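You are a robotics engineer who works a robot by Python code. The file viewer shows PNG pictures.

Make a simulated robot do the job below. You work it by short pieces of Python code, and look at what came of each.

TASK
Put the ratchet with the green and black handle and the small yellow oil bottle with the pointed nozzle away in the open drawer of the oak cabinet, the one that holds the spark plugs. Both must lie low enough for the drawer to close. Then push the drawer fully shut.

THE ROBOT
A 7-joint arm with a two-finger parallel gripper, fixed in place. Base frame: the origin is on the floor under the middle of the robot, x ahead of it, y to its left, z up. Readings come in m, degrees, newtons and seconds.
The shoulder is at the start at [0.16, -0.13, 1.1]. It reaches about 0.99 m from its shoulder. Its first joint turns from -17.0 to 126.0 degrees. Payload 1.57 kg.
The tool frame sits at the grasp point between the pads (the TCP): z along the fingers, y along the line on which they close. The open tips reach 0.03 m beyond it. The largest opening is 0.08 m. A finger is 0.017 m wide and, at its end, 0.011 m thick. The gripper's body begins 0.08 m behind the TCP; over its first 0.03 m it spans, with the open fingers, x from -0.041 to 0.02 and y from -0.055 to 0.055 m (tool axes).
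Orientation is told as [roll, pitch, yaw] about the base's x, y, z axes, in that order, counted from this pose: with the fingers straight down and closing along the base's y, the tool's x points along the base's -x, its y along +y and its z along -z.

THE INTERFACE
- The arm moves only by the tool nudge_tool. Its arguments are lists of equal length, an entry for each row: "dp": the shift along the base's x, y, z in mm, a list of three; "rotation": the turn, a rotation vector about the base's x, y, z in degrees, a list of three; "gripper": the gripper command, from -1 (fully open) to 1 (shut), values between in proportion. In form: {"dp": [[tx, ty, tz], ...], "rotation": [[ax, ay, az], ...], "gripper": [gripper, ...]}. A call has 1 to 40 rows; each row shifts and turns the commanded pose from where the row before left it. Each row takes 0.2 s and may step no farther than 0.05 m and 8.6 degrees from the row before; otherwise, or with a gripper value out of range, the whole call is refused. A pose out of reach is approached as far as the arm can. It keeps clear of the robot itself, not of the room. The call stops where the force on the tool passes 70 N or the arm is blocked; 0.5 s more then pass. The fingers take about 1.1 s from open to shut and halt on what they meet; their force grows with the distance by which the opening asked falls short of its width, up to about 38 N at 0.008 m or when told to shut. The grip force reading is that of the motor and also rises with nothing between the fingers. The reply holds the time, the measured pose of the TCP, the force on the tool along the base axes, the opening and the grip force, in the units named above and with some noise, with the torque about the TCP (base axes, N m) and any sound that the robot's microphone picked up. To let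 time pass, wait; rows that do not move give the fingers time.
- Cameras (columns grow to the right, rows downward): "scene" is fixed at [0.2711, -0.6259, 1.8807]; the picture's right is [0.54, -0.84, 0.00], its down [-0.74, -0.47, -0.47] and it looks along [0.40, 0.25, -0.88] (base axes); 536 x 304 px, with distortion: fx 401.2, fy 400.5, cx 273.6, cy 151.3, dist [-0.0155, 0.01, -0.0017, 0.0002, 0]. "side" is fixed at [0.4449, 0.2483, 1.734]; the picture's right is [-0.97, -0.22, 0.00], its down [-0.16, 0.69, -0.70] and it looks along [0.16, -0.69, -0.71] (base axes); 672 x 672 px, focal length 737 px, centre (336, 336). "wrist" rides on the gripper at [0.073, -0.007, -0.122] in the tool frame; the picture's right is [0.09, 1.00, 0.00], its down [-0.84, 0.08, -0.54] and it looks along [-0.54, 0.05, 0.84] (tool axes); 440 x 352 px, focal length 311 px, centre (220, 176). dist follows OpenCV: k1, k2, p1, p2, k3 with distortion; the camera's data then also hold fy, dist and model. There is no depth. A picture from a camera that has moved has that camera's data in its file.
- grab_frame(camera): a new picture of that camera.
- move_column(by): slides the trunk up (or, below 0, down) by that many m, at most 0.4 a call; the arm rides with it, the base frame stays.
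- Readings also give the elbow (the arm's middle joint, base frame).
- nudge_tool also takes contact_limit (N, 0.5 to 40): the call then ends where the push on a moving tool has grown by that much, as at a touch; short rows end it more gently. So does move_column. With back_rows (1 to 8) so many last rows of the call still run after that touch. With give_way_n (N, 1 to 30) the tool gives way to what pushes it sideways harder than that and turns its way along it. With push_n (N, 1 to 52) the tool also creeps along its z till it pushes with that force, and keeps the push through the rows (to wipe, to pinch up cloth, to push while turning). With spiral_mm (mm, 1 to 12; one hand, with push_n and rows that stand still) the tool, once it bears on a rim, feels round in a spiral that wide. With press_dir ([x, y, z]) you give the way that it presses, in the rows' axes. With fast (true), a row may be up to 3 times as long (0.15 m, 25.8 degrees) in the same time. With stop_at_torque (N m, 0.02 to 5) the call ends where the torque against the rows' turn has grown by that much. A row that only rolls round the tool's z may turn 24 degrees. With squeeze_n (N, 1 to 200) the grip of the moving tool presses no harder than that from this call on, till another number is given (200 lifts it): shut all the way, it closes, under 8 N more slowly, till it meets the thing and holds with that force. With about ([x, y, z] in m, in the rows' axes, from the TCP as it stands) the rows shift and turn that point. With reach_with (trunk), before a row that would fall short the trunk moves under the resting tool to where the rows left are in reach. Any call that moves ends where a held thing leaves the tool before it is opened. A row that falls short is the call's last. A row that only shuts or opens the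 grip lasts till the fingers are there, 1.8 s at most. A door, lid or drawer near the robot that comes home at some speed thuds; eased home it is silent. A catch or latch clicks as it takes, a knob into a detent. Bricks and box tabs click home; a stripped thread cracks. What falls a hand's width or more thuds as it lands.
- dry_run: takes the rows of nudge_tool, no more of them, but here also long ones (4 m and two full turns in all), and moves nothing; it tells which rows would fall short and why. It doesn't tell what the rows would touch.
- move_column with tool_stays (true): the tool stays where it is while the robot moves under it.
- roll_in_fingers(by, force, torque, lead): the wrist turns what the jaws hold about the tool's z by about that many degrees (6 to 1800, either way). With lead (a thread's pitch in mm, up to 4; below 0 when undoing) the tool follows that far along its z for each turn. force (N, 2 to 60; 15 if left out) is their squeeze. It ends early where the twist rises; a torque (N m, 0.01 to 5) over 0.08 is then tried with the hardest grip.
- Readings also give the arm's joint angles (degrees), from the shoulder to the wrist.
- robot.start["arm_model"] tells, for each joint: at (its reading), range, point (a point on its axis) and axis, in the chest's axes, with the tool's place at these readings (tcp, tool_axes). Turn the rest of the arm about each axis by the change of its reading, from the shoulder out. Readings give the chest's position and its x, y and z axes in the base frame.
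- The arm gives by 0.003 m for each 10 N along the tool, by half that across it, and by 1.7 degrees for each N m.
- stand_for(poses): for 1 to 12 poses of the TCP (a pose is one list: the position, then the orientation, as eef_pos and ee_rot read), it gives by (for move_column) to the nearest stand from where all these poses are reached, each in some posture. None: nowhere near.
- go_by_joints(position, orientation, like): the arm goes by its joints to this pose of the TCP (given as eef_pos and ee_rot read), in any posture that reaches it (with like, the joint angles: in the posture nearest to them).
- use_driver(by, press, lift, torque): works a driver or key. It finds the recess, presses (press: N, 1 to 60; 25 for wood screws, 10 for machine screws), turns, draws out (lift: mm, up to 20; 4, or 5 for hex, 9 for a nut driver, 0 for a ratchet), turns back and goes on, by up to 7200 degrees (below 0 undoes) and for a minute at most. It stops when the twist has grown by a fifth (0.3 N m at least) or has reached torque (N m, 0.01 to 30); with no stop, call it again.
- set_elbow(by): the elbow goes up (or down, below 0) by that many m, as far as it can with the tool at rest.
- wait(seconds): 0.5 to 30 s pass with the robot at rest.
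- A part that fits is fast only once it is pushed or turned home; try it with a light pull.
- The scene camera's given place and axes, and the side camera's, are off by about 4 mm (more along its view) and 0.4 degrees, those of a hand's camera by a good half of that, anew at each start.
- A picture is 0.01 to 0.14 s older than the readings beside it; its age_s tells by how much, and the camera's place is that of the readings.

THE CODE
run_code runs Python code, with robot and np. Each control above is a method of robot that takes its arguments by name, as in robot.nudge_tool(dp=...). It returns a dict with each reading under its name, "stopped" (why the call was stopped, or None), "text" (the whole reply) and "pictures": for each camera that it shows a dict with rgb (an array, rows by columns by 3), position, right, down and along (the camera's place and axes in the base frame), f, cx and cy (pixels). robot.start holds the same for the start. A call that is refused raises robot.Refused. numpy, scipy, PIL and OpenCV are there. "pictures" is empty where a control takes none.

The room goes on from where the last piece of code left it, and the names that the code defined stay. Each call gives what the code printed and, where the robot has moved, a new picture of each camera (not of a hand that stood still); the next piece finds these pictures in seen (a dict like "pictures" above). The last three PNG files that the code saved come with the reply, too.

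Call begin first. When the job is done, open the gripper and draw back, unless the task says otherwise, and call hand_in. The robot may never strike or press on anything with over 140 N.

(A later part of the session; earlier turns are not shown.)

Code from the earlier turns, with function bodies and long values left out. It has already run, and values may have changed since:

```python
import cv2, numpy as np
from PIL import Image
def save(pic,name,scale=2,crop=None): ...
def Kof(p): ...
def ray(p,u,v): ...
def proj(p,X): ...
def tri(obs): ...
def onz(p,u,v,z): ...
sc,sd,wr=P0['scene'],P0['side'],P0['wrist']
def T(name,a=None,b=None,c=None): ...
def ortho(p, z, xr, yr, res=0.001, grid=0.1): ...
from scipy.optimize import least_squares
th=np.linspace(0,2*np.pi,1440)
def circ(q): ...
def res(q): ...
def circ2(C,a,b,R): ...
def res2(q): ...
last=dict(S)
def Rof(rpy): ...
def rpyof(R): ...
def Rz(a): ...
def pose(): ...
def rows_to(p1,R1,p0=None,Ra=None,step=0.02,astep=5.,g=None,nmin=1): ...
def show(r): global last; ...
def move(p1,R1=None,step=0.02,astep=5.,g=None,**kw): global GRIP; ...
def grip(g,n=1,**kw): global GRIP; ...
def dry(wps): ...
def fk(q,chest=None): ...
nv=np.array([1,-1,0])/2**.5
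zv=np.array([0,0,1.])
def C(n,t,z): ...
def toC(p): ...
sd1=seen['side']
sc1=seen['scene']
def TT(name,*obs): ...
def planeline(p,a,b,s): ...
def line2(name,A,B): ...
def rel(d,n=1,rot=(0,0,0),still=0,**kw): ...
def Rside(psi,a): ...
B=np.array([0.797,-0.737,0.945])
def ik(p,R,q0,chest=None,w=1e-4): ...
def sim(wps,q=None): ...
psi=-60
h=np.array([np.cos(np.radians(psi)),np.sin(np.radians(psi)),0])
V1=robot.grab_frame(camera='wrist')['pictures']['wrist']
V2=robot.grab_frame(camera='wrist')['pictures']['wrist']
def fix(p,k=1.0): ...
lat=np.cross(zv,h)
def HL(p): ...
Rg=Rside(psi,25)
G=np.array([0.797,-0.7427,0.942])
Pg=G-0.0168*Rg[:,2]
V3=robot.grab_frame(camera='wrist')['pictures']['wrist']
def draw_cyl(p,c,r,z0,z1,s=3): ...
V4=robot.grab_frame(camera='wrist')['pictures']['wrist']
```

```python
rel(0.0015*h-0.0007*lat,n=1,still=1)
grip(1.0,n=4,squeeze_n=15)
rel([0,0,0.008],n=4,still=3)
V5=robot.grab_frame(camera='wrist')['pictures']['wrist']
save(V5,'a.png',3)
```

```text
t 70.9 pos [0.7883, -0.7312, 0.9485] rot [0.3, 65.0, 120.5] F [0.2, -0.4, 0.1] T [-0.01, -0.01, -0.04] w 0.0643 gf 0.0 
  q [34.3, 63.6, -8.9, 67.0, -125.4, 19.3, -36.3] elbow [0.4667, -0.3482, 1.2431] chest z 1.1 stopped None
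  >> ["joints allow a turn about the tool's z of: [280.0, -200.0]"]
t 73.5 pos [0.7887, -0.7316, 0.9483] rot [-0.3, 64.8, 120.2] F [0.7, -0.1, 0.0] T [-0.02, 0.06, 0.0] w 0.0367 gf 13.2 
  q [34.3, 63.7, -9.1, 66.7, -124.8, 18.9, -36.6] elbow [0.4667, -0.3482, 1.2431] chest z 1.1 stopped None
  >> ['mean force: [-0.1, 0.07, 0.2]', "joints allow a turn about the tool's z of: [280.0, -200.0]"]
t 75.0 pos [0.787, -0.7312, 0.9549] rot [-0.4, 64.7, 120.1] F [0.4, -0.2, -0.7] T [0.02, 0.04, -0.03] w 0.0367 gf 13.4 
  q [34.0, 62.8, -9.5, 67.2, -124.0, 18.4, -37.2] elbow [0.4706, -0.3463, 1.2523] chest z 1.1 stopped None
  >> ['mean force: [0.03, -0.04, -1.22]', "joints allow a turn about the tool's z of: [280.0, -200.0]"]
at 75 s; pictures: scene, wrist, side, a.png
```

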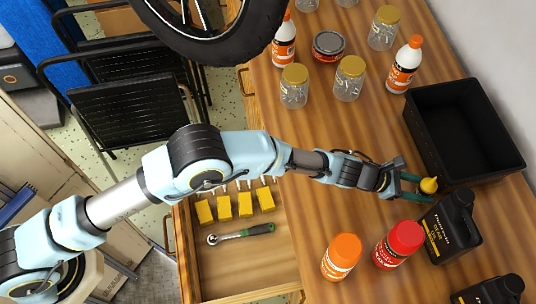

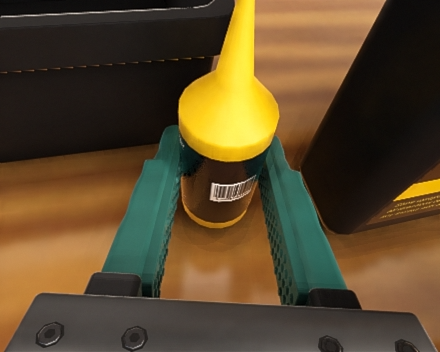

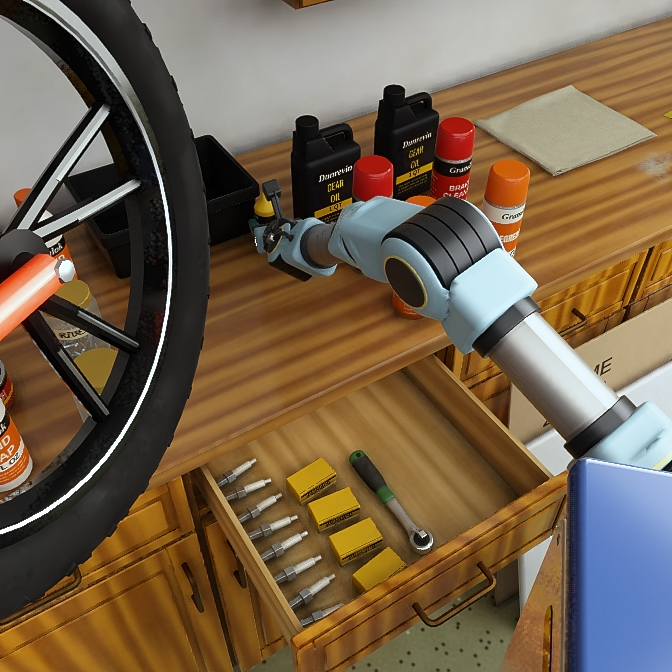

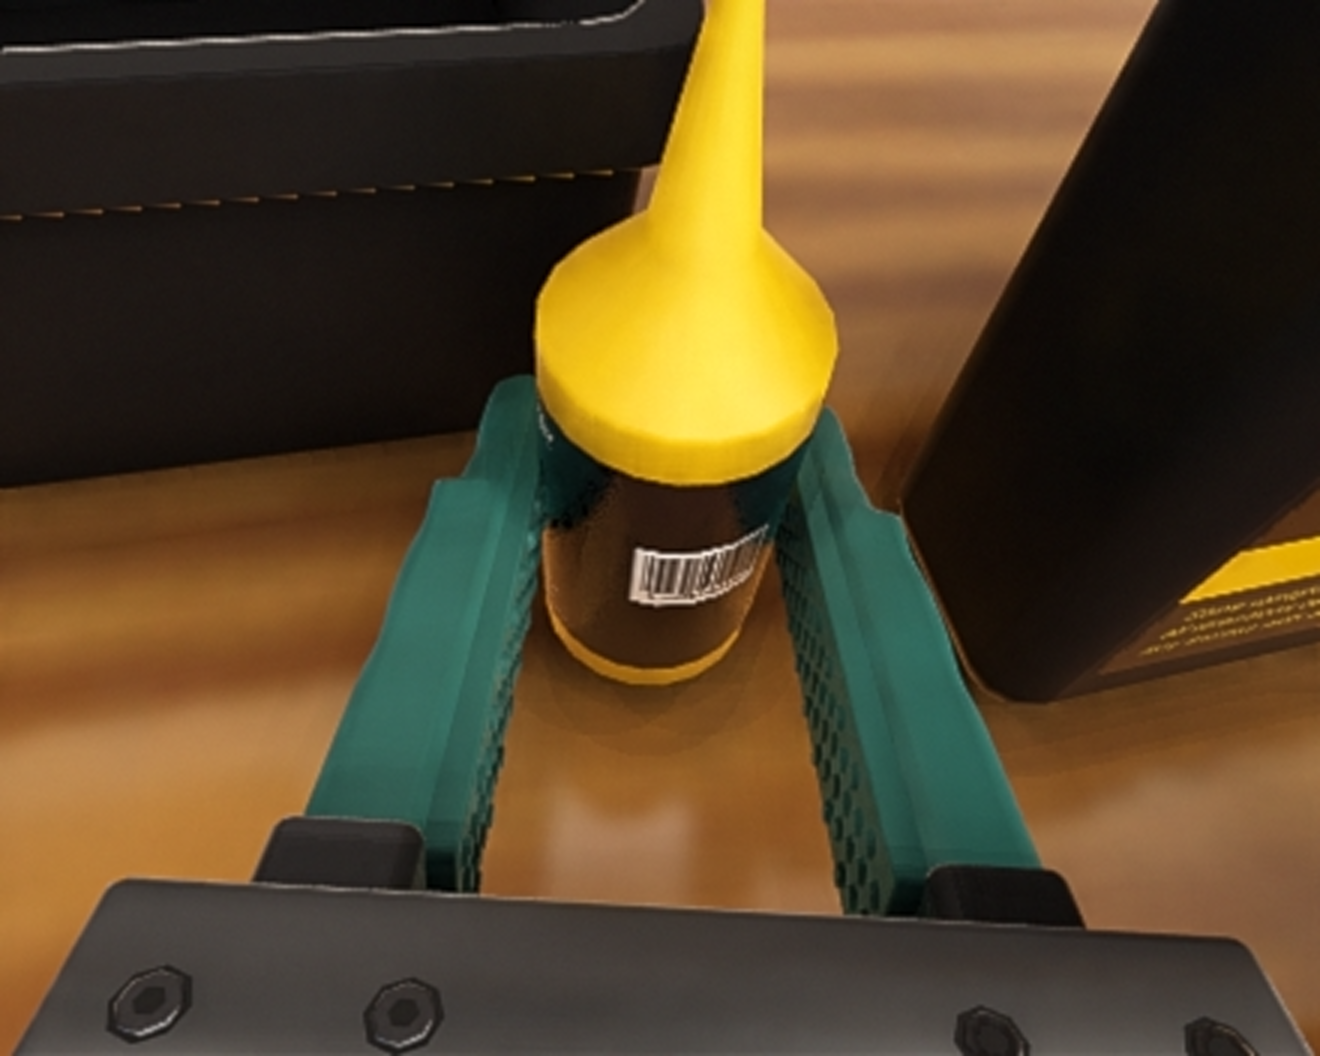

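```python
rel(-0.04*h+[0,0,0.008],n=8)
move(B-0.15*h+[0,0,0.06],Rside(psi,27),step=0.008,astep=2)
move(B-0.25*h+[0,0,0.07],Rside(psi,52),step=0.008,astep=2)
```

```text
t 76.9 pos [0.7674, -0.6971, 0.9653] rot [-0.4, 64.7, 120.1] F [-0.9, 0.5, -1.6] T [0.02, 0.03, 0.02] w 0.0367 gf 13.6 
  q [34.4, 56.9, -5.6, 78.3, -131.9, 24.3, -31.0] elbow [0.4538, -0.3335, 1.2858] chest z 1.1 stopped None
  >> ["joints allow a turn about the tool's z of: [280.0, -200.0]"]
t 80.0 pos [0.7236, -0.6075, 1.0044] rot [0.0, 63.2, 119.4] F [-0.5, -0.9, -0.5] T [-0.01, 0.0, -0.03] w 0.0367 gf 13.8 
  q [30.0, 43.5, -4.2, 98.8, -131.0, 31.0, -28.6] elbow [0.4236, -0.2843, 1.3674] chest z 1.1 stopped None
  >> ["joints allow a turn about the tool's z of: [280.0, -200.0]"]
t 83.1 pos [0.671, -0.5215, 1.0148] rot [-0.4, 38.1, 120.1] F [-0.3, -0.3, -1.3] T [0.04, -0.01, 0.02] w 0.0367 gf 13.9 
  q [32.3, 31.2, 0.9, 105.1, -63.3, 19.2, -95.4] elbow [0.3655, -0.2567, 1.422] chest z 1.1 stopped None
  >> ["joints allow a turn about the tool's z of: [360.0, -80.0]"]
at 83 s; pictures: scene, wrist, side
```

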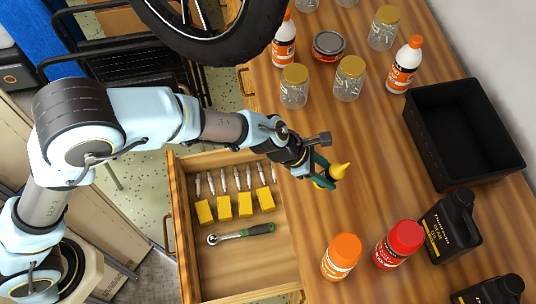

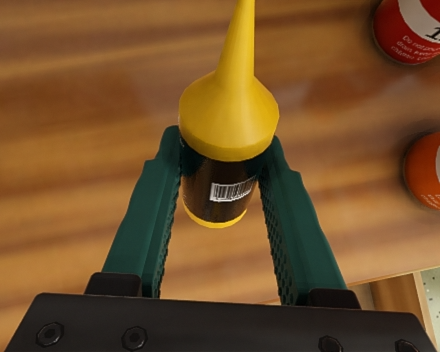

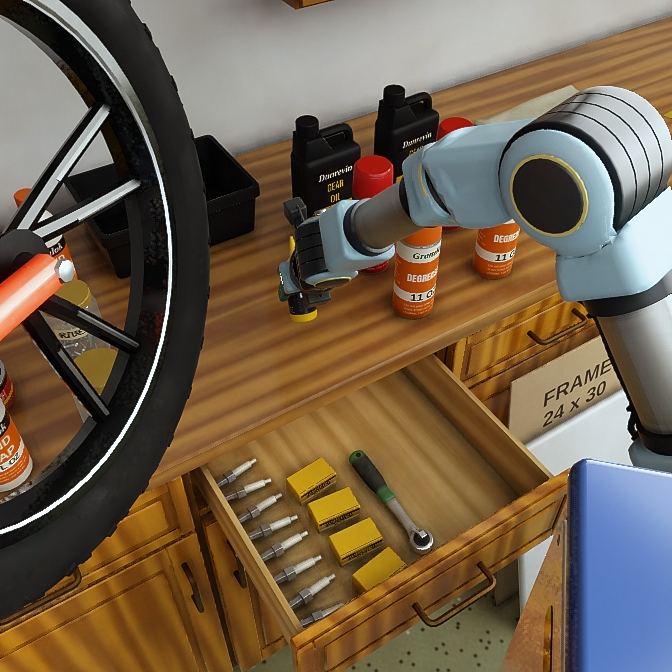

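```python
move(C(0.66,0.12,1.03),Rof([0,0,psi+180]),step=0.01,astep=2.5)
move(C(0.62,0.11,1.03),Rof([0,0,30]),astep=4)
move(C(0.62,0.05,1.0),Rof([0,0,-45]),astep=4)
def Rlean(a):
    a=np.radians(a); x=-np.cos(a)*nv-np.sin(a)*zv; z=np.sin(a)*nv-np.cos(a)*zv
    return np.stack([x,np.cross(z,x),z],1)
wps=[(C(0.64,0.0,0.90),Rlean(10)),(C(0.66,0.0,0.82),Rlean(24)),(C(0.665,0.0,0.762),Rlean(24))]
sim(wps); dry(wps)
```

```text
t 87.3 pos [0.5524, -0.3798, 1.0306] rot [0.2, -0.1, 120.2] F [0.2, -0.3, -1.6] T [0.03, 0.03, 0.01] w 0.0367 gf 13.1 
  q [59.6, 22.8, 33.4, 112.1, -16.4, 49.8, -137.7] elbow [0.27, -0.2791, 1.4591] chest z 1.1 stopped None
  >> ["joints allow a turn about the tool's z of: [350.0, -80.0]"]
t 92.3 pos [0.517, -0.3612, 1.0306] rot [-0.1, 0.3, 29.8] F [0.1, 0.3, -2.4] T [-0.01, -0.03, -0.03] w 0.0367 gf 13.3 
  q [46.1, 15.5, 15.4, 119.5, -6.1, 45.8, -56.8] elbow [0.2689, -0.2256, 1.4787] chest z 1.1 stopped None
  >> ["joints allow a turn about the tool's z of: [260.0, -170.0]"]
t 96.4 pos [0.4723, -0.4017, 0.9996] rot [0.1, 0.0, -45.0] F [-0.5, -0.6, -1.5] T [0.01, 0.01, -0.01] w 0.0367 gf 13.7 
  q [40.6, 16.9, -0.8, 123.2, 0.5, 39.9, 3.2] elbow [0.2773, -0.2325, 1.4721] chest z 1.1 stopped None
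  >> ["joints allow a turn about the tool's z of: [210.0, -240.0]"]
[ 49.  28.   1. 130.   1.  12.  -4.] err 0.0000 elbow [ 0.309 -0.298  1.437] wrist [ 0.425 -0.425  1.122]
[ 51.  41.   3. 134.   0. -19.  -5.] err 0.0000 elbow [ 0.348 -0.357  1.378] wrist [ 0.402 -0.402  1.026]
[ 51.  51.   3. 130.   0. -25.  -5.] err 0.0000 elbow [ 0.375 -0.389  1.325] wrist [ 0.406 -0.405  0.968]
every row is in reach
at 96 s; pictures: scene, wrist, side
```

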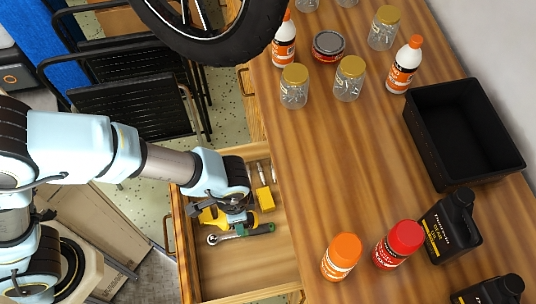

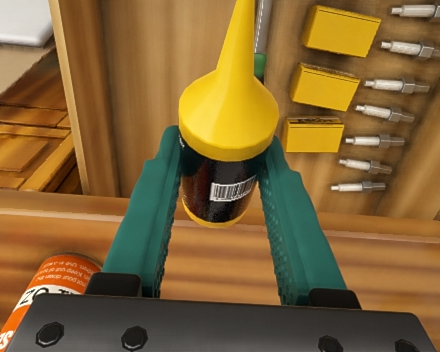

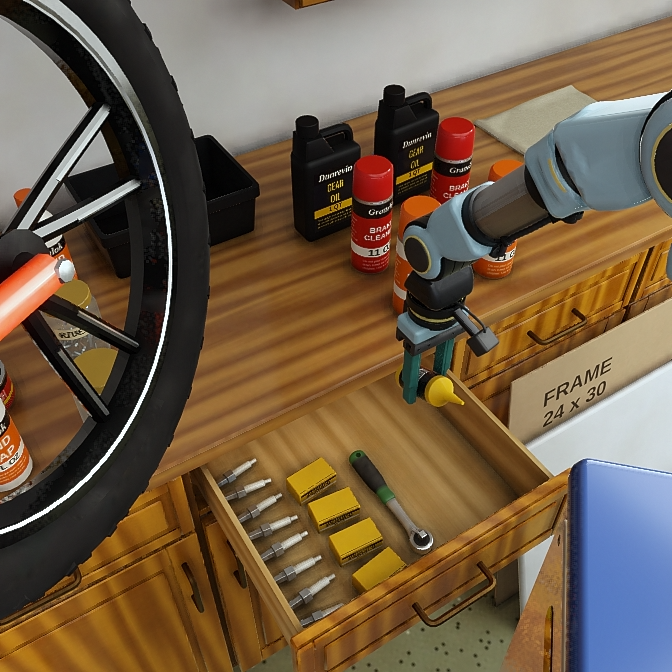

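```python
move(C(0.635,0.005,0.95),Rlean(5),step=0.008,astep=2)
move(C(0.65,0.005,0.90),Rlean(25),step=0.006,astep=1.5)
print(fk(last['joint angles'])[0])
```

```text
t 98.5 pos [0.4519, -0.4474, 0.9498] rot [-0.3, -5.1, -44.9] F [0.3, 0.5, -1.6] T [-0.01, -0.02, -0.04] w 0.0367 gf 13.5 
  q [46.1, 22.3, -1.4, 125.8, 1.0, 26.8, -3.3] elbow [0.2884, -0.2686, 1.4574] chest z 1.1 stopped None
  >> ["joints allow a turn about the tool's z of: [240.0, -230.0]"]
t 101.8 pos [0.4628, -0.4547, 0.8993] rot [0.2, -25.2, -44.9] F [-1.1, 0.1, -0.6] T [0.0, -0.02, 0.02] w 0.0367 gf 13.3 
  q [51.1, 27.5, 4.0, 138.0, 2.3, -10.6, -5.4] elbow [0.3013, -0.3019, 1.4377] chest z 1.1 stopped None
  >> ["joints allow a turn about the tool's z of: [270.0, -260.0]"]
[[ 0.1606 -0.1296  1.0004]
 [ 0.1606 -0.1296  1.1004]
 [ 0.1957 -0.1731  1.2076]
 [ 0.3012 -0.2996  1.4397]
 [ 0.3484 -0.3465  1.3389]
 [ 0.3953 -0.3863  1.1039]
 [ 0.4165 -0.4072  1.0405]
 [ 0.4635 -0.4535  0.9003]]
at 102 s; pictures: scene, wrist, side
```

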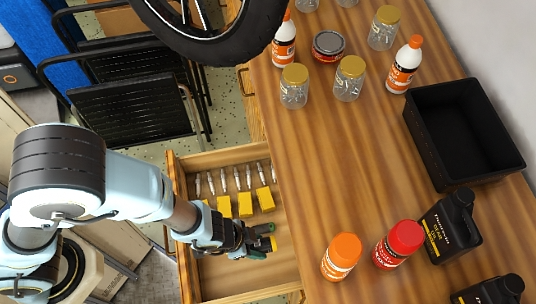

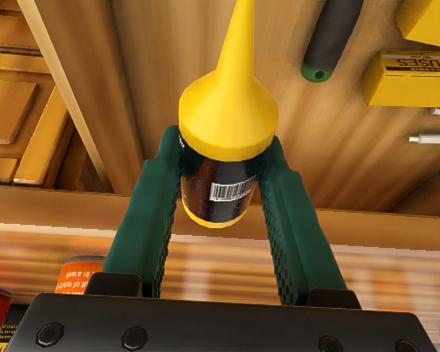

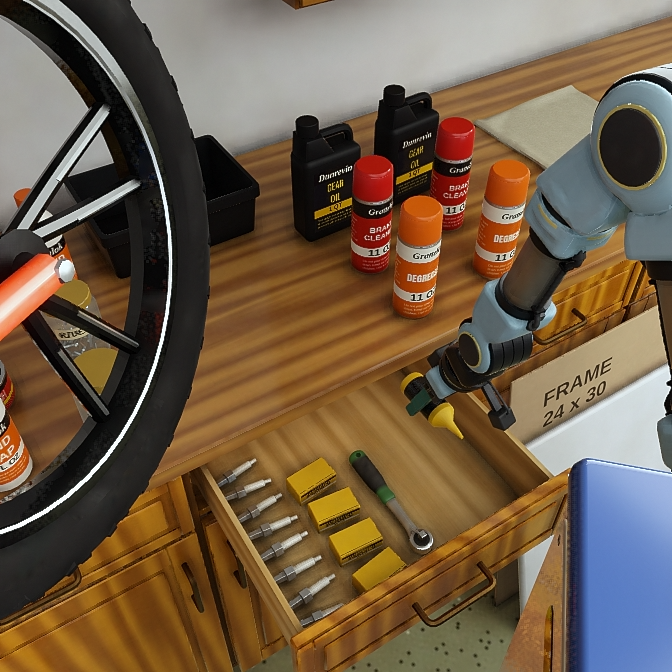

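```python
move(C(0.672,0.008,0.80),Rlean(25),step=0.005,contact_limit=4)
if last['stopped'] is None:
    move(C(0.672,0.008,0.756),Rlean(25),step=0.0015,contact_limit=2.5)
show(robot.wait(seconds=0.6))
save(robot.grab_frame(camera='side')['pictures']['side'],'a.png',4,(330,340,600,580))
```

```text
t 106.5 pos [0.4816, -0.4694, 0.8005] rot [0.2, -25.2, -44.9] F [-0.1, -0.1, -1.4] T [-0.02, 0.04, -0.01] w 0.0367 gf 13.2 
  q [49.9, 44.7, 3.3, 131.8, 2.3, -21.6, -5.5] elbow [0.3591, -0.366, 1.3603] chest z 1.1 stopped None
  >> ["joints allow a turn about the tool's z of: [290.0, -280.0]"]
t 112.4 pos [0.4819, -0.4704, 0.7631] rot [-0.2, -25.1, -45.3] F [-0.3, 0.4, -0.5] T [0.02, 0.0, 0.0] w 0.0367 gf 13.0 
  q [49.4, 50.7, 2.8, 129.7, 2.5, -25.4, -5.4] elbow [0.3772, -0.3839, 1.3262] chest z 1.1 stopped stopped in row 27: the force on the tool changed by as much as was asked; the commanded pose now lies on the row's line, as far along as the tool got
  >> ["joints allow a turn about the tool's z of: [280.0, -280.0]", "stopped in row 27: the force on the tool changed by as much as was asked; the commanded pose now lies on the row's line, as far along as the tool got"]
t 113.0 pos [0.4819, -0.4704, 0.7631] rot [-0.2, -25.1, -45.3] F [0.1, -0.6, -1.7] T [0.02, 0.01, 0.02] w 0.0367 gf 13.5 
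  q [49.4, 50.7, 2.8, 129.7, 2.5, -25.4, -5.4] elbow [0.3772, -0.3839, 1.3262] chest z 1.1 stopped None
  >> ['mean force: [0.33, 0.19, -0.68]']
at 113 s; pictures: scene, wrist, side, a.png
```

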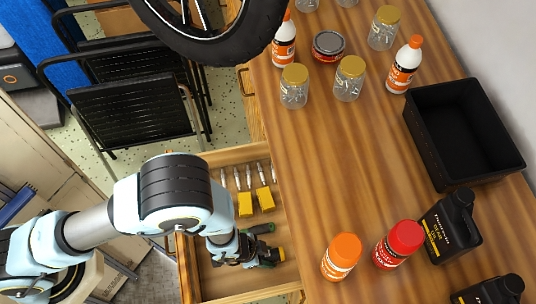

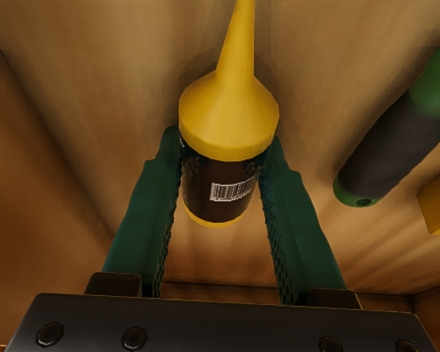

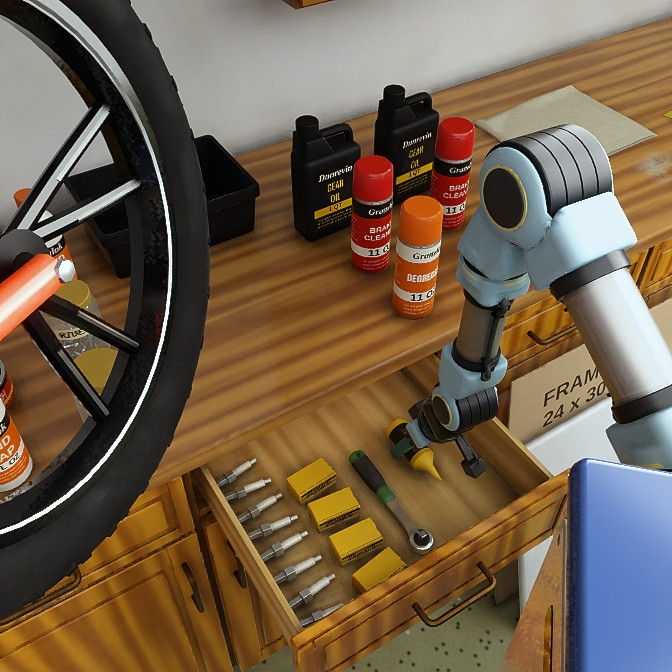

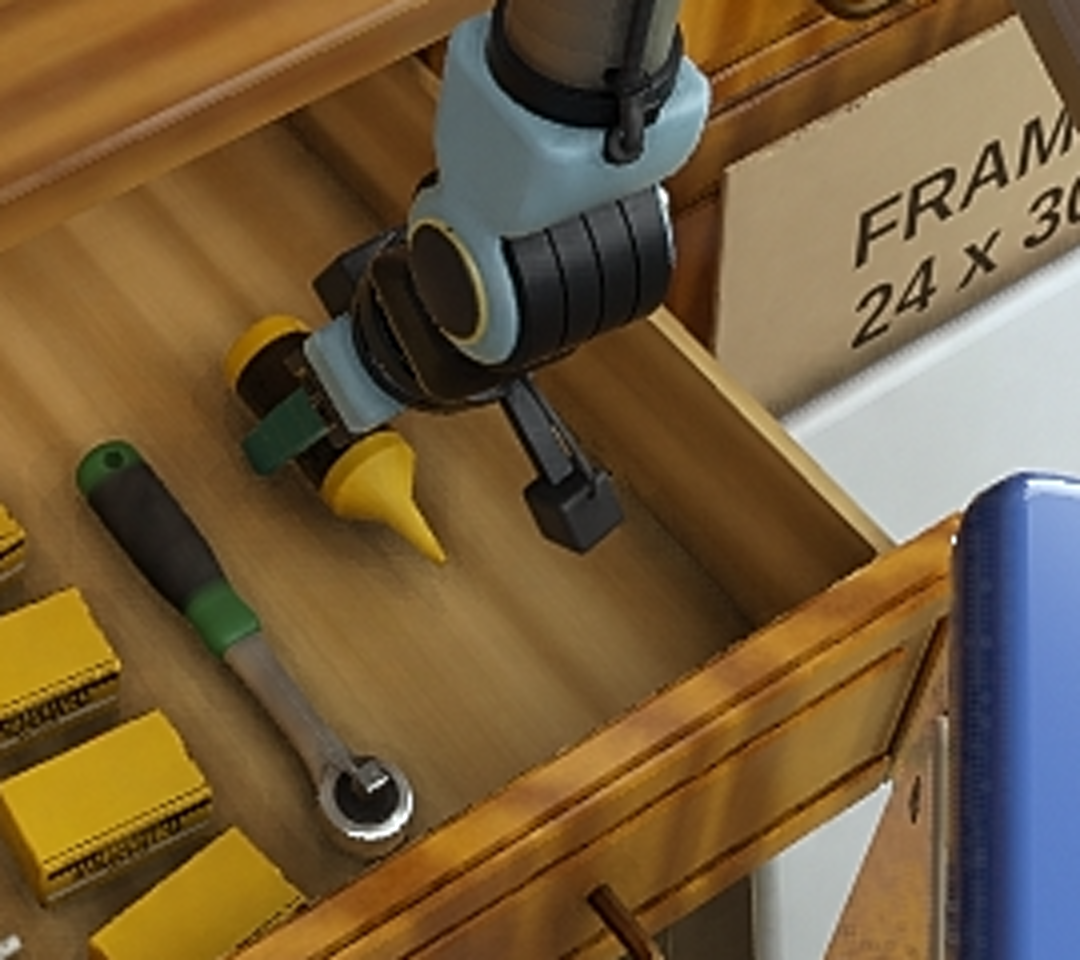

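```python
gs=[0.05,-0.03,-0.1,-0.2,-0.3,-0.35,-0.35,-0.35]
GRIP=-0.35
show(robot.nudge_tool(dp=[[0,0,0]]*len(gs),rotation=[[0,0,0]]*len(gs),gripper=gs))
show(robot.wait(seconds=1.0))
save(robot.grab_frame(camera='wrist')['pictures']['wrist'],'a.png',2)
rel(np.array([0,0,0.05])-0.005*nv,n=10)
move(C(0.645,0.008,0.92),Rlean(25),step=0.01)
```

```text
t 115.9 pos [0.4822, -0.47, 0.7633] rot [0.1, -24.9, -45.2] F [-0.5, 0.1, -0.3] T [0.01, -0.01, -0.03] w 0.0554 gf 0.0 
  q [49.5, 50.7, 2.9, 129.6, 2.4, -25.0, -5.3] elbow [0.3772, -0.3839, 1.3262] chest z 1.1 stopped None
  >> ['mean force: [-0.03, -0.1, 0.39]', "joints allow a turn about the tool's z of: [280.0, -280.0]"]
t 116.9 pos [0.482, -0.4703, 0.7633] rot [0.0, -24.8, -45.2] F [0.8, -0.1, 0.2] T [0.0, 0.02, -0.02] w 0.0544 gf 0.1 
  q [49.5, 50.7, 2.9, 129.6, 2.3, -24.9, -5.4] elbow [0.3802, -0.3852, 1.3257] chest z 1.1 stopped None
  >> ['mean force: [-0.13, 0.23, 0.22]']
t 119.3 pos [0.4784, -0.4659, 0.8125] rot [0.0, -24.8, -45.2] F [0.8, 0.0, -0.3] T [-0.01, -0.03, 0.01] w 0.0544 gf 0.2 
  q [49.6, 42.5, 2.9, 132.9, 2.5, -20.2, -5.2] elbow [0.3542, -0.3558, 1.3689] chest z 1.1 stopped None
  >> ["joints allow a turn about the tool's z of: [290.0, -280.0]"]
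t 121.9 pos [0.4599, -0.4508, 0.9222] rot [0.0, -24.7, -45.2] F [-0.4, -0.9, 1.1] T [-0.02, 0.04, -0.01] w 0.0544 gf 0.1 
  q [49.9, 23.7, 3.0, 138.3, 2.6, -6.7, -4.8] elbow [0.2916, -0.2781, 1.4548] chest z 1.1 stopped None
  >> ["joints allow a turn about the tool's z of: [260.0, -260.0]"]
at 122 s; pictures: scene, wrist, side, a.png
```

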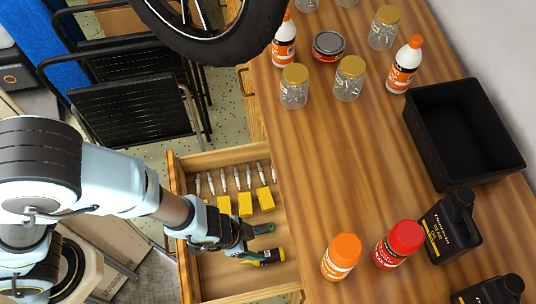

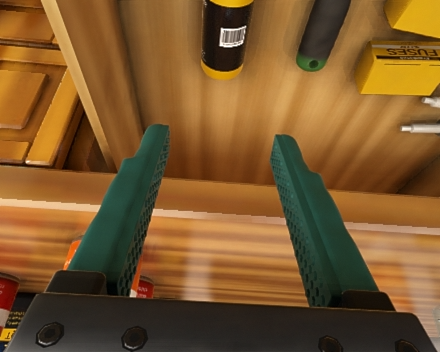

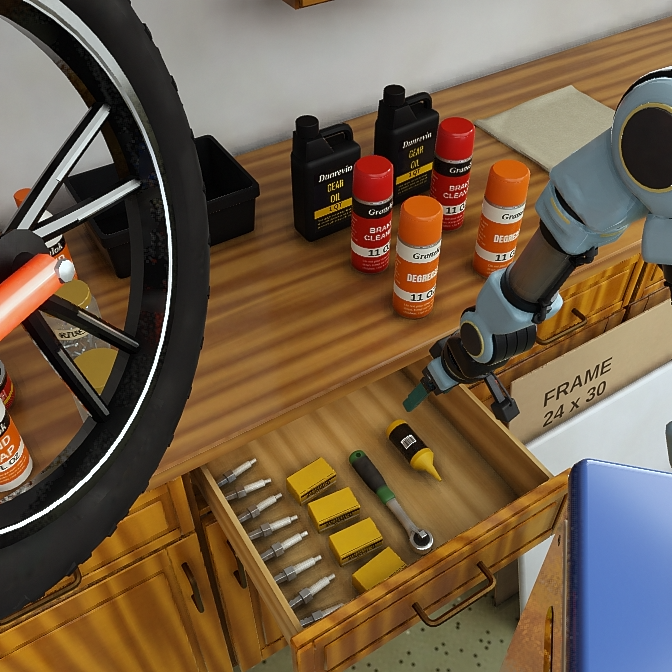

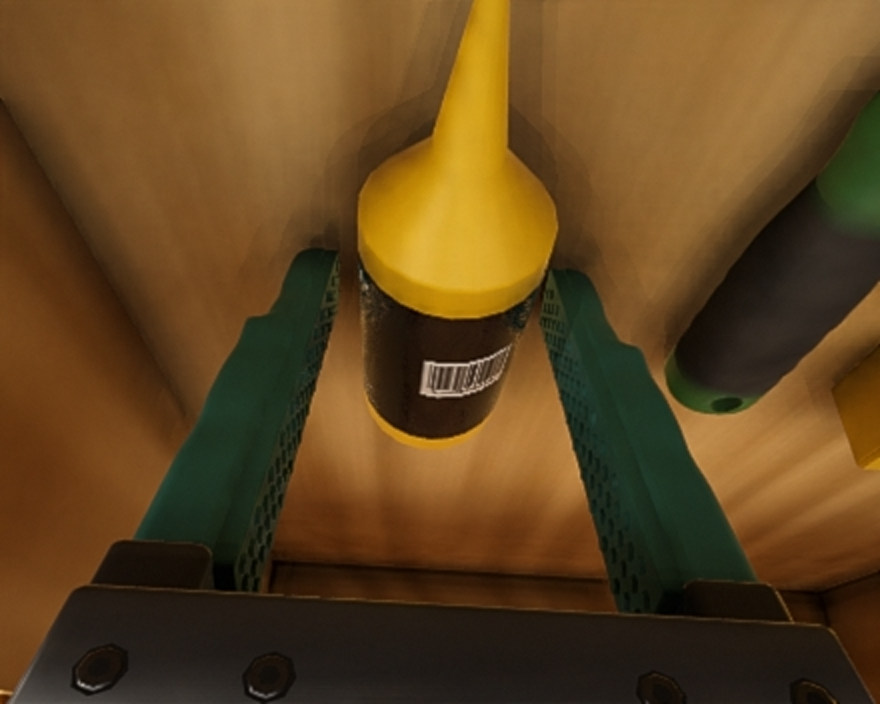

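```python
s_,c_=seen['side'],seen['scene']
TT('handle L corner',(sd1,170+783/3,330+878/3,1),(sc1,140+152/6,120+590/6,1))
TT('handle R corner',(sd1,170+968/3,330+760/3,1),(sc1,140+172/6,120+797/6,1))
TT('handle L post',(sd1,170+735/3,330+826/3,1),(wr,338,68,3))
TT('front top-left corner',(sd1,170+380/3,330+955/3,1),(sc,500,455,3),(wr,540,370,3))
show(robot.move_column(by=0.11))
grip(1.0,squeeze_n=20)
wps=[(C(0.55,0.125,1.0),Rlean(0)),(C(0.42,0.125,0.95),Rlean(0)),(C(0.42,0.125,0.85),Rlean(5)),(C(0.55,0.125,0.85),Rlean(20)),(C(0.73,0.125,0.84),Rlean(55))]
sim(wps);dry(wps)
```

```text
handle L corner [ 0.4162 -0.1725  0.8006] C [0.4163 0.1723 0.8006] [0.3 0.3]
handle R corner [ 0.3443 -0.2432  0.8027] C [0.4154 0.0715 0.8027] [1.4 1.4]
handle L post [ 0.4375 -0.1885  0.8012] C [0.4426 0.1761 0.8012] [2.5 2.5]
front top-left corner [ 0.5643 -0.0749  0.8691] C [0.4519 0.3461 0.8691] [2.4 0.2 2.3]
t 123.8 pos [0.4611, -0.45, 1.0292] rot [0.0, -24.7, -45.2] F [0.9, -0.5, 1.1] T [0.0, 0.01, 0.02] w 0.0544 gf 0.1 
  q [49.2, 23.7, 2.1, 138.3, -0.5, -6.8, -1.8] elbow [0.2892, -0.2782, 1.5612] chest z 1.2096 stopped None
t 126.3 pos [0.4621, -0.4503, 1.0304] rot [-0.2, -24.9, -45.1] F [0.4, 0.2, 0.8] T [-0.04, 0.01, -0.02] w 0.0001 gf 29.6 
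  q [48.6, 23.7, 1.7, 138.3, -0.3, -7.0, -1.8] elbow [0.2899, -0.2768, 1.5591] chest z 1.2096 stopped None
  >> ['mean force: [0.31, -0.04, 0.09]', "joints allow a turn about the tool's z of: [260.0, -260.0]"]
[ 24.  27.  -5. 136.   7.  18.  10.] err 0.0000 elbow [ 0.355 -0.22   1.553] wrist [ 0.477 -0.3    1.225]
[ 21.  33.   2. 147.  -5.  11.  31.] err 0.2127 elbow [ 0.395 -0.219  1.527] wrist [ 0.435 -0.226  1.17 ]
[-15.  61. -31. 147. -55. -31.  92.] err 0.2135 elbow [ 0.52  -0.054  1.377] wrist [ 0.407 -0.205  1.071]
[-15.  66. -38. 142. -30. -42.  73.] err 0.1349 elbow [ 0.534 -0.057  1.347] wrist [ 0.423 -0.246  1.061]
[-15.  85. -43. 123.   8. -55.  61.] err 0.0000 elbow [ 0.557 -0.051  1.218] wrist [ 0.474 -0.297  0.969]
would fall short: row 3, 4, 5 (row 3: joint 4 at its end (1 is at the shoulder); short by 0.069 m and 0.0 degrees; another posture of the arm reaches the last pose; with reach_with the robot looks for a place from which the rows are in reach)
at 126 s; pictures: scene, wrist, side
```

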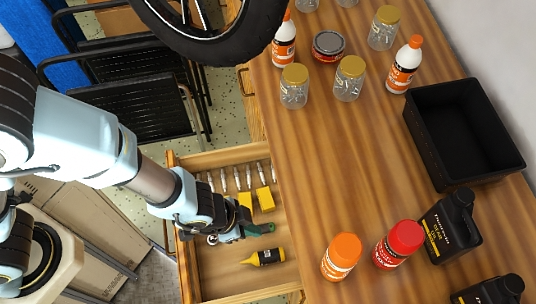

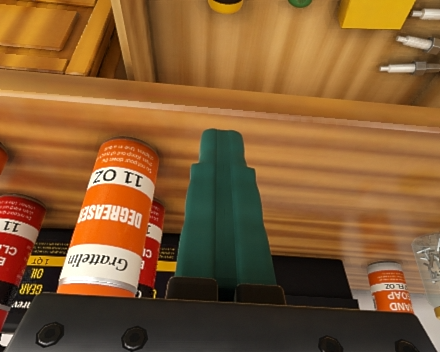

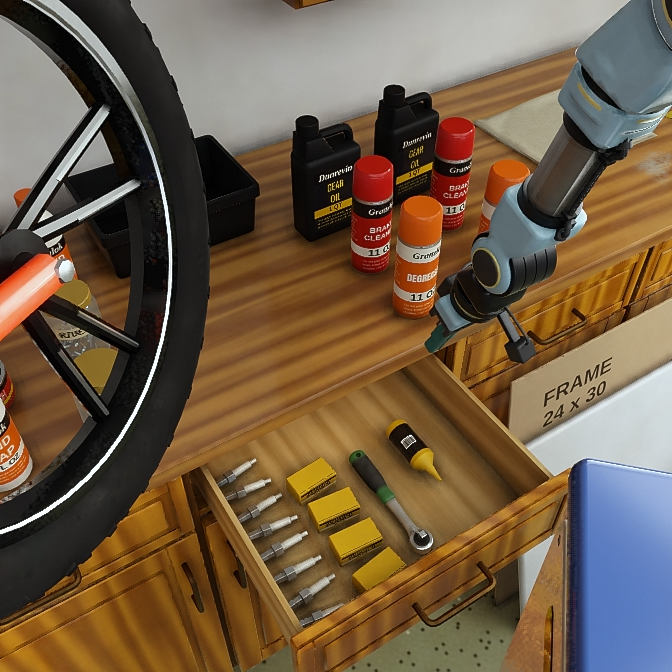

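```python
def tip2tcp(n,t,z,a): R=Rlean(a); return C(n,t,z)-0.03*R[:,2],R
move(C(0.60,0.12,1.06),Rlean(0),step=0.012,astep=3)
show(robot.move_column(by=-0.07))
tp=0.245
wps=[(C(0.50,tp,0.96),Rlean(0)),(C(0.42,tp,0.93),Rlean(0)),tip2tcp(0.42,tp,0.81,0),tip2tcp(0.45,tp,0.81,4),tip2tcp(0.55,tp,0.81,22),tip2tcp(0.65,tp,0.81,42),tip2tcp(0.70,tp,0.81,52),tip2tcp(0.77,tp,0.81,52)]
sim(wps);dry(wps)
```

```text
t 129.0 pos [0.5082, -0.3382, 1.0594] rot [-0.3, -0.1, -45.1] F [-0.1, 0.2, -0.5] T [-0.01, 0.01, 0.01] w 0.0001 gf 29.4 
  q [21.2, 21.9, -11.2, 126.8, 7.3, 31.8, 7.4] elbow [0.3309, -0.205, 1.5682] chest z 1.2096 stopped None
  >> ["joints allow a turn about the tool's z of: [200.0, -250.0]"]
t 130.4 pos [0.5068, -0.339, 0.9912] rot [-0.3, -0.1, -45.1] F [0.4, -0.7, -0.4] T [-0.03, 0.0, 0.02] w 0.0001 gf 29.4 
  q [22.1, 22.2, -10.2, 126.8, 6.9, 31.4, 7.7] elbow [0.3302, -0.2039, 1.5014] chest z 1.1418 stopped None
[  1.  23.  -8. 134.   8.  23.  29.] err 0.0000 elbow [ 0.355 -0.137  1.497] wrist [ 0.527 -0.18   1.185]
[ -6.  24.  -6. 144.  11.  12.  35.] err 0.0000 elbow [ 0.357 -0.111  1.496] wrist [ 0.47  -0.124  1.155]
[ -0.  40.   1. 143.  12.  -3.  34.] err 0.0000 elbow [ 0.451 -0.128  1.424] wrist [ 0.47  -0.124  1.065]
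[ -2.  41.  -3. 141.  12.  -5.  33.] err 0.0000 elbow [ 0.452 -0.121  1.423] wrist [ 0.479 -0.132  1.064]
[-11.  45. -15. 138.  16. -18.  31.] err 0.0000 elbow [ 0.47  -0.081  1.399] wrist [ 0.495 -0.148  1.046]
[-15.  56. -23. 132.  23. -36.  29.] err 0.0000 elbow [ 0.505 -0.052  1.34 ] wrist [ 0.512 -0.166  0.999]
[-15.  62. -24. 127.  27. -44.  28.] err 0.0000 elbow [ 0.524 -0.049  1.302] wrist [ 0.526 -0.18   0.967]
[ -9.  63. -26. 118.  23. -38.  27.] err 0.0000 elbow [ 0.533 -0.086  1.294] wrist [ 0.576 -0.229  0.967]
every row is in reach
at 130 s; pictures: scene, wrist, side
```

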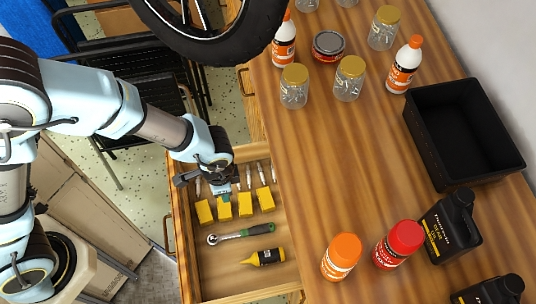

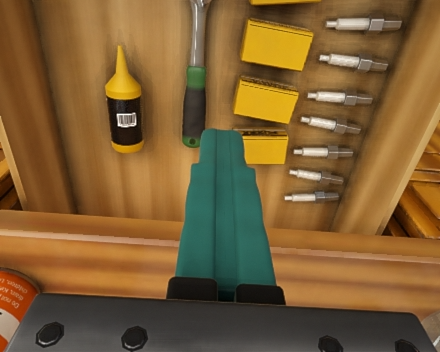

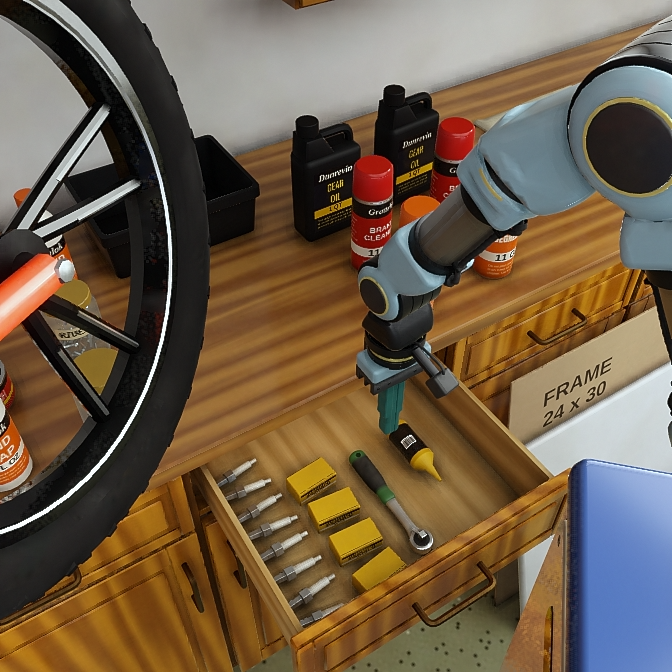

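```python
move(C(0.50,tp,0.96),Rlean(0),step=0.012)
move(C(0.42,tp,0.93),Rlean(0),step=0.008)
save(robot.grab_frame(camera='wrist')['pictures']['wrist'],'a.png',2)
Wf=robot.grab_frame(camera='wrist')['pictures']['wrist']
```

```text
t 133.6 pos [0.5272, -0.1809, 0.9591] rot [0.0, -0.1, -44.8] F [-0.3, 0.1, 0.5] T [-0.01, 0.0, 0.02] w 0.0001 gf 29.5 
  q [1.0, 23.2, -7.9, 133.7, 7.8, 23.5, 29.4] elbow [0.3561, -0.1412, 1.4958] chest z 1.1418 stopped None
  >> ["joints allow a turn about the tool's z of: [160.0, -270.0]"]
t 136.2 pos [0.469, -0.1221, 0.9319] rot [0.0, -0.1, -44.8] F [0.6, -0.2, -0.3] T [0.0, 0.0, -0.01] w 0.0001 gf 29.4 
  q [-6.3, 23.3, -5.7, 144.5, 10.6, 12.6, 35.5] elbow [0.3553, -0.1161, 1.4987] chest z 1.1418 stopped None
  >> ["joints allow a turn about the tool's z of: [150.0, -290.0]"]
at 136 s; pictures: scene, wrist, side, a.png
```

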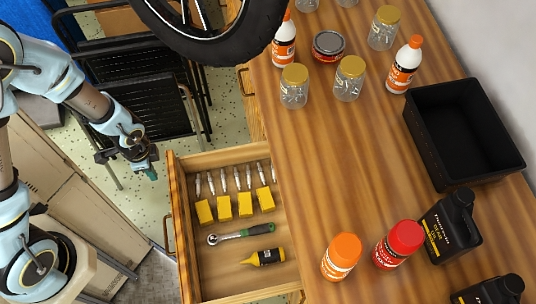

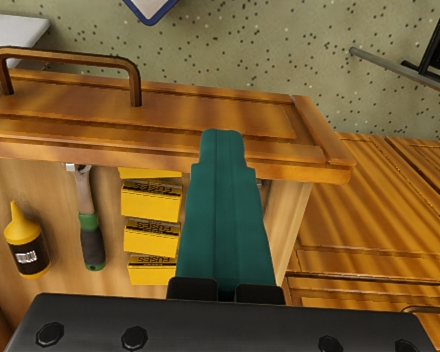

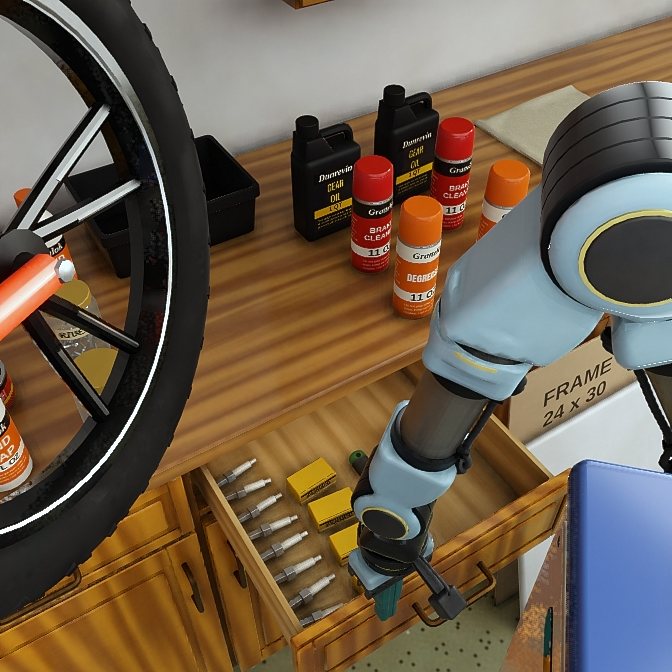

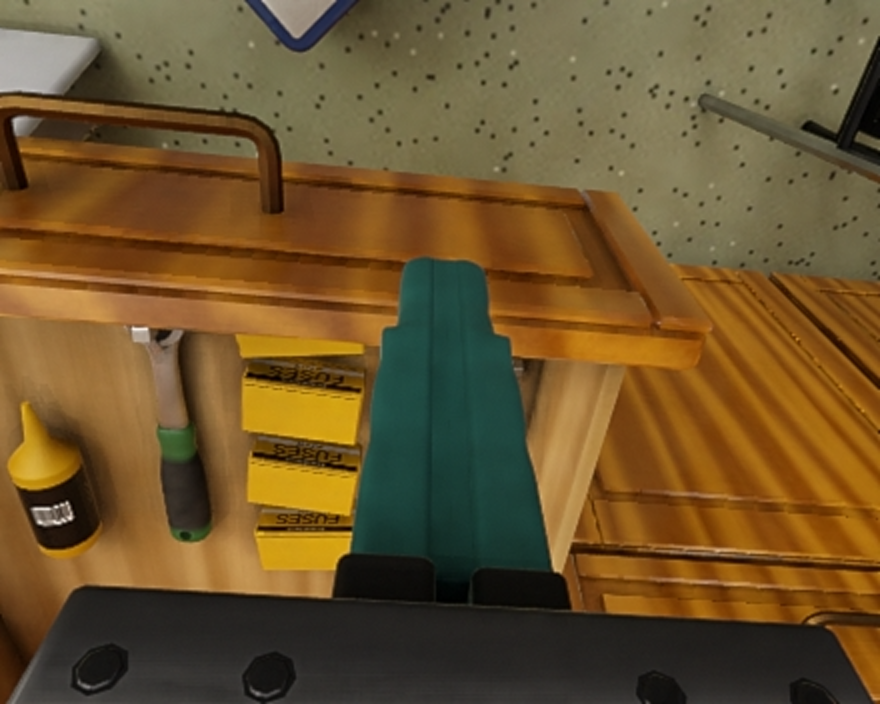

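```python
move(*tip2tcp(0.425,tp,0.805,2),step=0.005,contact_limit=4)
if last['stopped'] is None:
    move(*tip2tcp(0.46,tp,0.805,6),step=0.003,contact_limit=20)
if last['stopped'] is None:
    move(*tip2tcp(0.50,tp,0.805,14),step=0.004,contact_limit=20)
```

```text
t 140.8 pos [0.4744, -0.1283, 0.835] rot [0.1, -1.5, -45.2] F [0.6, 0.3, -0.3] T [0.0, -0.02, -0.01] w 0.0001 gf 29.3 
  q [-1.0, 41.4, 0.1, 142.6, 12.3, -5.1, 34.3] elbow [0.4562, -0.1268, 1.4148] chest z 1.1418 stopped None
  >> ["joints allow a turn about the tool's z of: [210.0, -280.0]"]
t 143.4 pos [0.4939, -0.1491, 0.835] rot [-0.2, -5.8, -44.9] F [-2.8, 2.9, -1.4] T [0.13, 0.09, 0.0] w 0.0001 gf 29.3 
  q [-3.2, 41.6, -4.0, 141.3, 12.3, -7.0, 33.1] elbow [0.4571, -0.1147, 1.4191] chest z 1.1418 stopped None
  >> ["joints allow a turn about the tool's z of: [210.0, -270.0]"]
t 145.8 pos [0.522, -0.1761, 0.8345] rot [-0.1, -13.7, -45.2] F [-4.7, 3.0, -0.4] T [0.03, 0.1, -0.04] w 0.0001 gf 30.0 
  q [-7.8, 43.3, -9.9, 140.0, 14.2, -12.9, 32.2] elbow [0.4628, -0.0939, 1.4128] chest z 1.1418 stopped None
  >> ["joints allow a turn about the tool's z of: [230.0, -230.0]"]
at 146 s; pictures: scene, wrist, side
```

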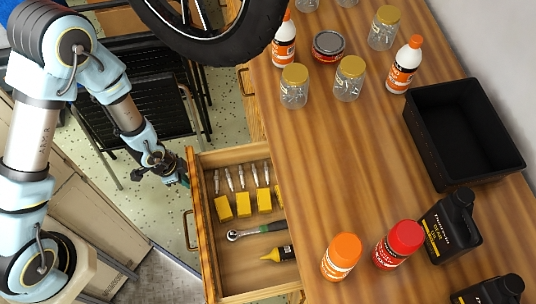

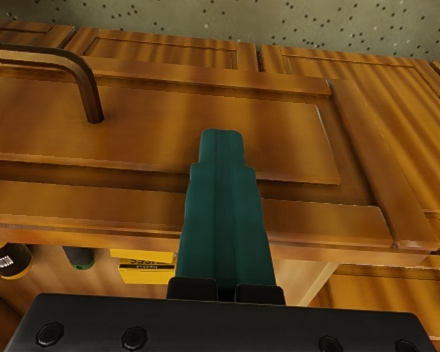

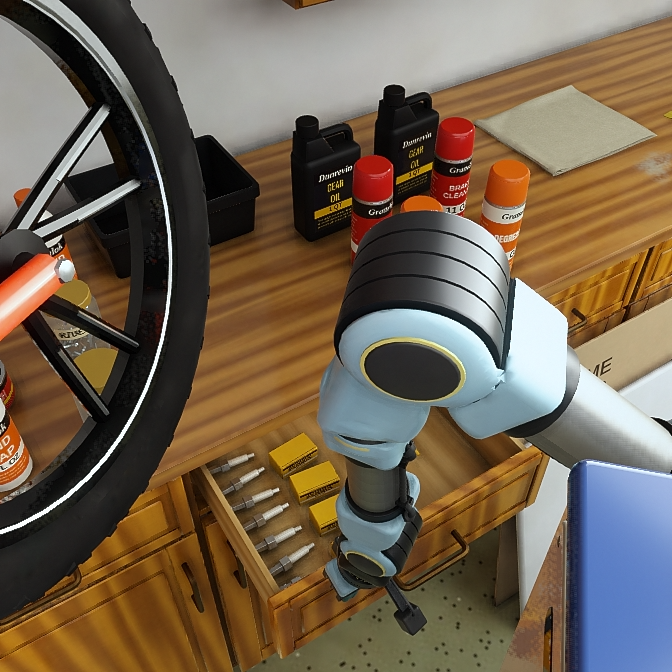

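```python
move(*tip2tcp(0.58,tp,0.805,28),step=0.004,contact_limit=12)
if last['stopped'] is None:
    move(*tip2tcp(0.66,tp,0.805,44),step=0.004,contact_limit=12)
print(fk(last['joint angles'])[0])
```

```text
t 150.0 pos [0.5743, -0.2268, 0.8314] rot [0.1, -28.5, -44.9] F [-3.9, 1.3, -0.3] T [0.05, 0.1, -0.01] w 0.0001 gf 29.7 
  q [-4.7, 47.2, -8.9, 136.6, 29.1, -27.4, 16.0] elbow [0.48, -0.1093, 1.3849] chest z 1.1389 stopped None
  >> ["joints allow a turn about the tool's z of: [240.0, -200.0]"]
t 154.2 pos [0.6248, -0.2778, 0.8246] rot [0.2, -43.8, -45.0] F [-3.0, 4.0, -0.4] T [0.1, 0.09, 0.05] w 0.0001 gf 29.3 
  q [-3.1, 54.1, -10.0, 131.3, 31.4, -42.9, 14.0] elbow [0.5088, -0.1218, 1.3448] chest z 1.139 stopped None
  >> ["joints allow a turn about the tool's z of: [250.0, -200.0]"]
[[ 0.1608 -0.1296  1.0394]
 [ 0.1608 -0.1296  1.1394]
 [ 0.2586 -0.1243  1.2102]
 [ 0.5094 -0.1175  1.3446]
 [ 0.5375 -0.1354  1.2285]
 [ 0.5149 -0.1683  0.9888]
 [ 0.5493 -0.2022  0.9382]
 [ 0.6256 -0.2775  0.8263]]
at 154 s; pictures: scene, wrist, side
```

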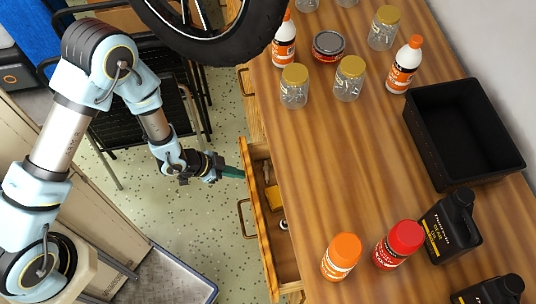

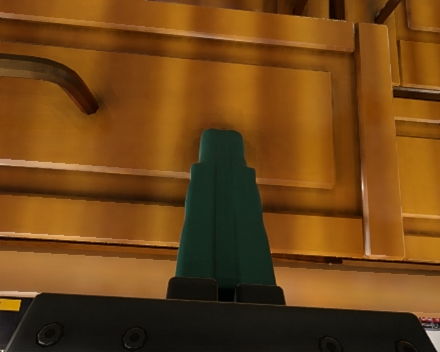

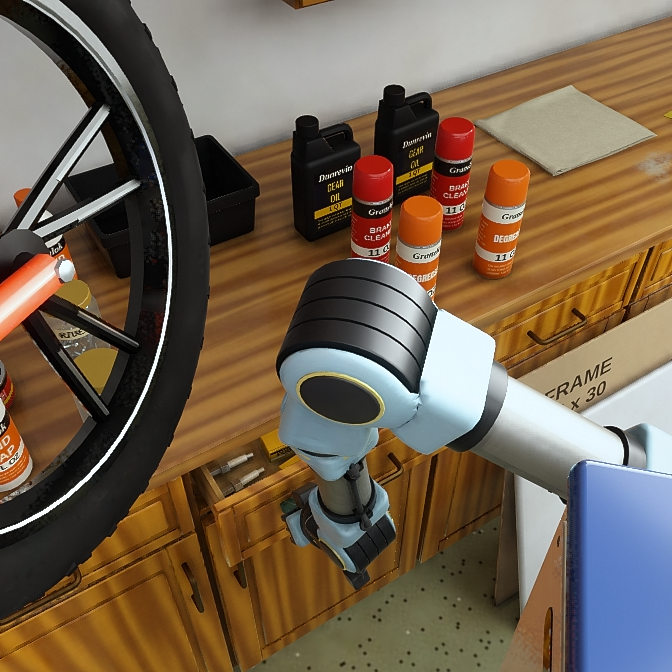

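```python
move(*tip2tcp(0.71,tp,0.805,54),step=0.004,contact_limit=12)
if last['stopped'] is None:
    move(*tip2tcp(0.785,tp,0.805,54),step=0.002,contact_limit=12)
show(robot.wait(seconds=0.6))
p,R=pose(); print('tip',toC(p+0.03*R[:,2]))
```

```text
t 157.0 pos [0.6583, -0.3104, 0.8217] rot [-0.7, -53.9, -44.7] F [-3.0, 2.5, -2.4] T [0.09, 0.05, -0.02] w 0.0001 gf 29.4 
  q [-3.8, 59.9, -12.5, 125.9, 33.4, -51.2, 14.3] elbow [0.5291, -0.1138, 1.3106] chest z 1.1389 stopped None
  >> ["joints allow a turn about the tool's z of: [250.0, -200.0]"]
t 161.9 pos [0.6857, -0.3359, 0.8215] rot [-0.1, -53.9, -45.1] F [-1.8, 1.8, 1.2] T [0.05, 0.0, 0.04] w 0.0001 gf 29.8 
  q [-1.3, 60.2, -13.6, 121.2, 31.5, -47.6, 12.8] elbow [0.5282, -0.1309, 1.3036] chest z 1.139 stopped stopped in row 22: the force on the tool changed by as much as was asked; the commanded pose now lies on the row's line, as far along as the tool got
  >> ["joints allow a turn about the tool's z of: [260.0, -200.0]", "stopped in row 22: the force on the tool changed by as much as was asked; the commanded pose now lies on the row's line, as far along as the tool got"]
t 162.5 pos [0.6857, -0.3358, 0.8215] rot [0.0, -53.9, -45.1] F [-2.2, 1.4, 1.3] T [-0.04, 0.01, 0.0] w 0.0001 gf 30.1 
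  q [-1.3, 60.3, -13.6, 121.2, 31.5, -47.7, 12.8] elbow [0.5282, -0.1309, 1.3036] chest z 1.139 stopped None
  >> ['mean force: [-2.0, 2.02, 0.99]']
tip [0.7465 0.2474 0.8038]
at 163 s; pictures: scene, wrist, side
```

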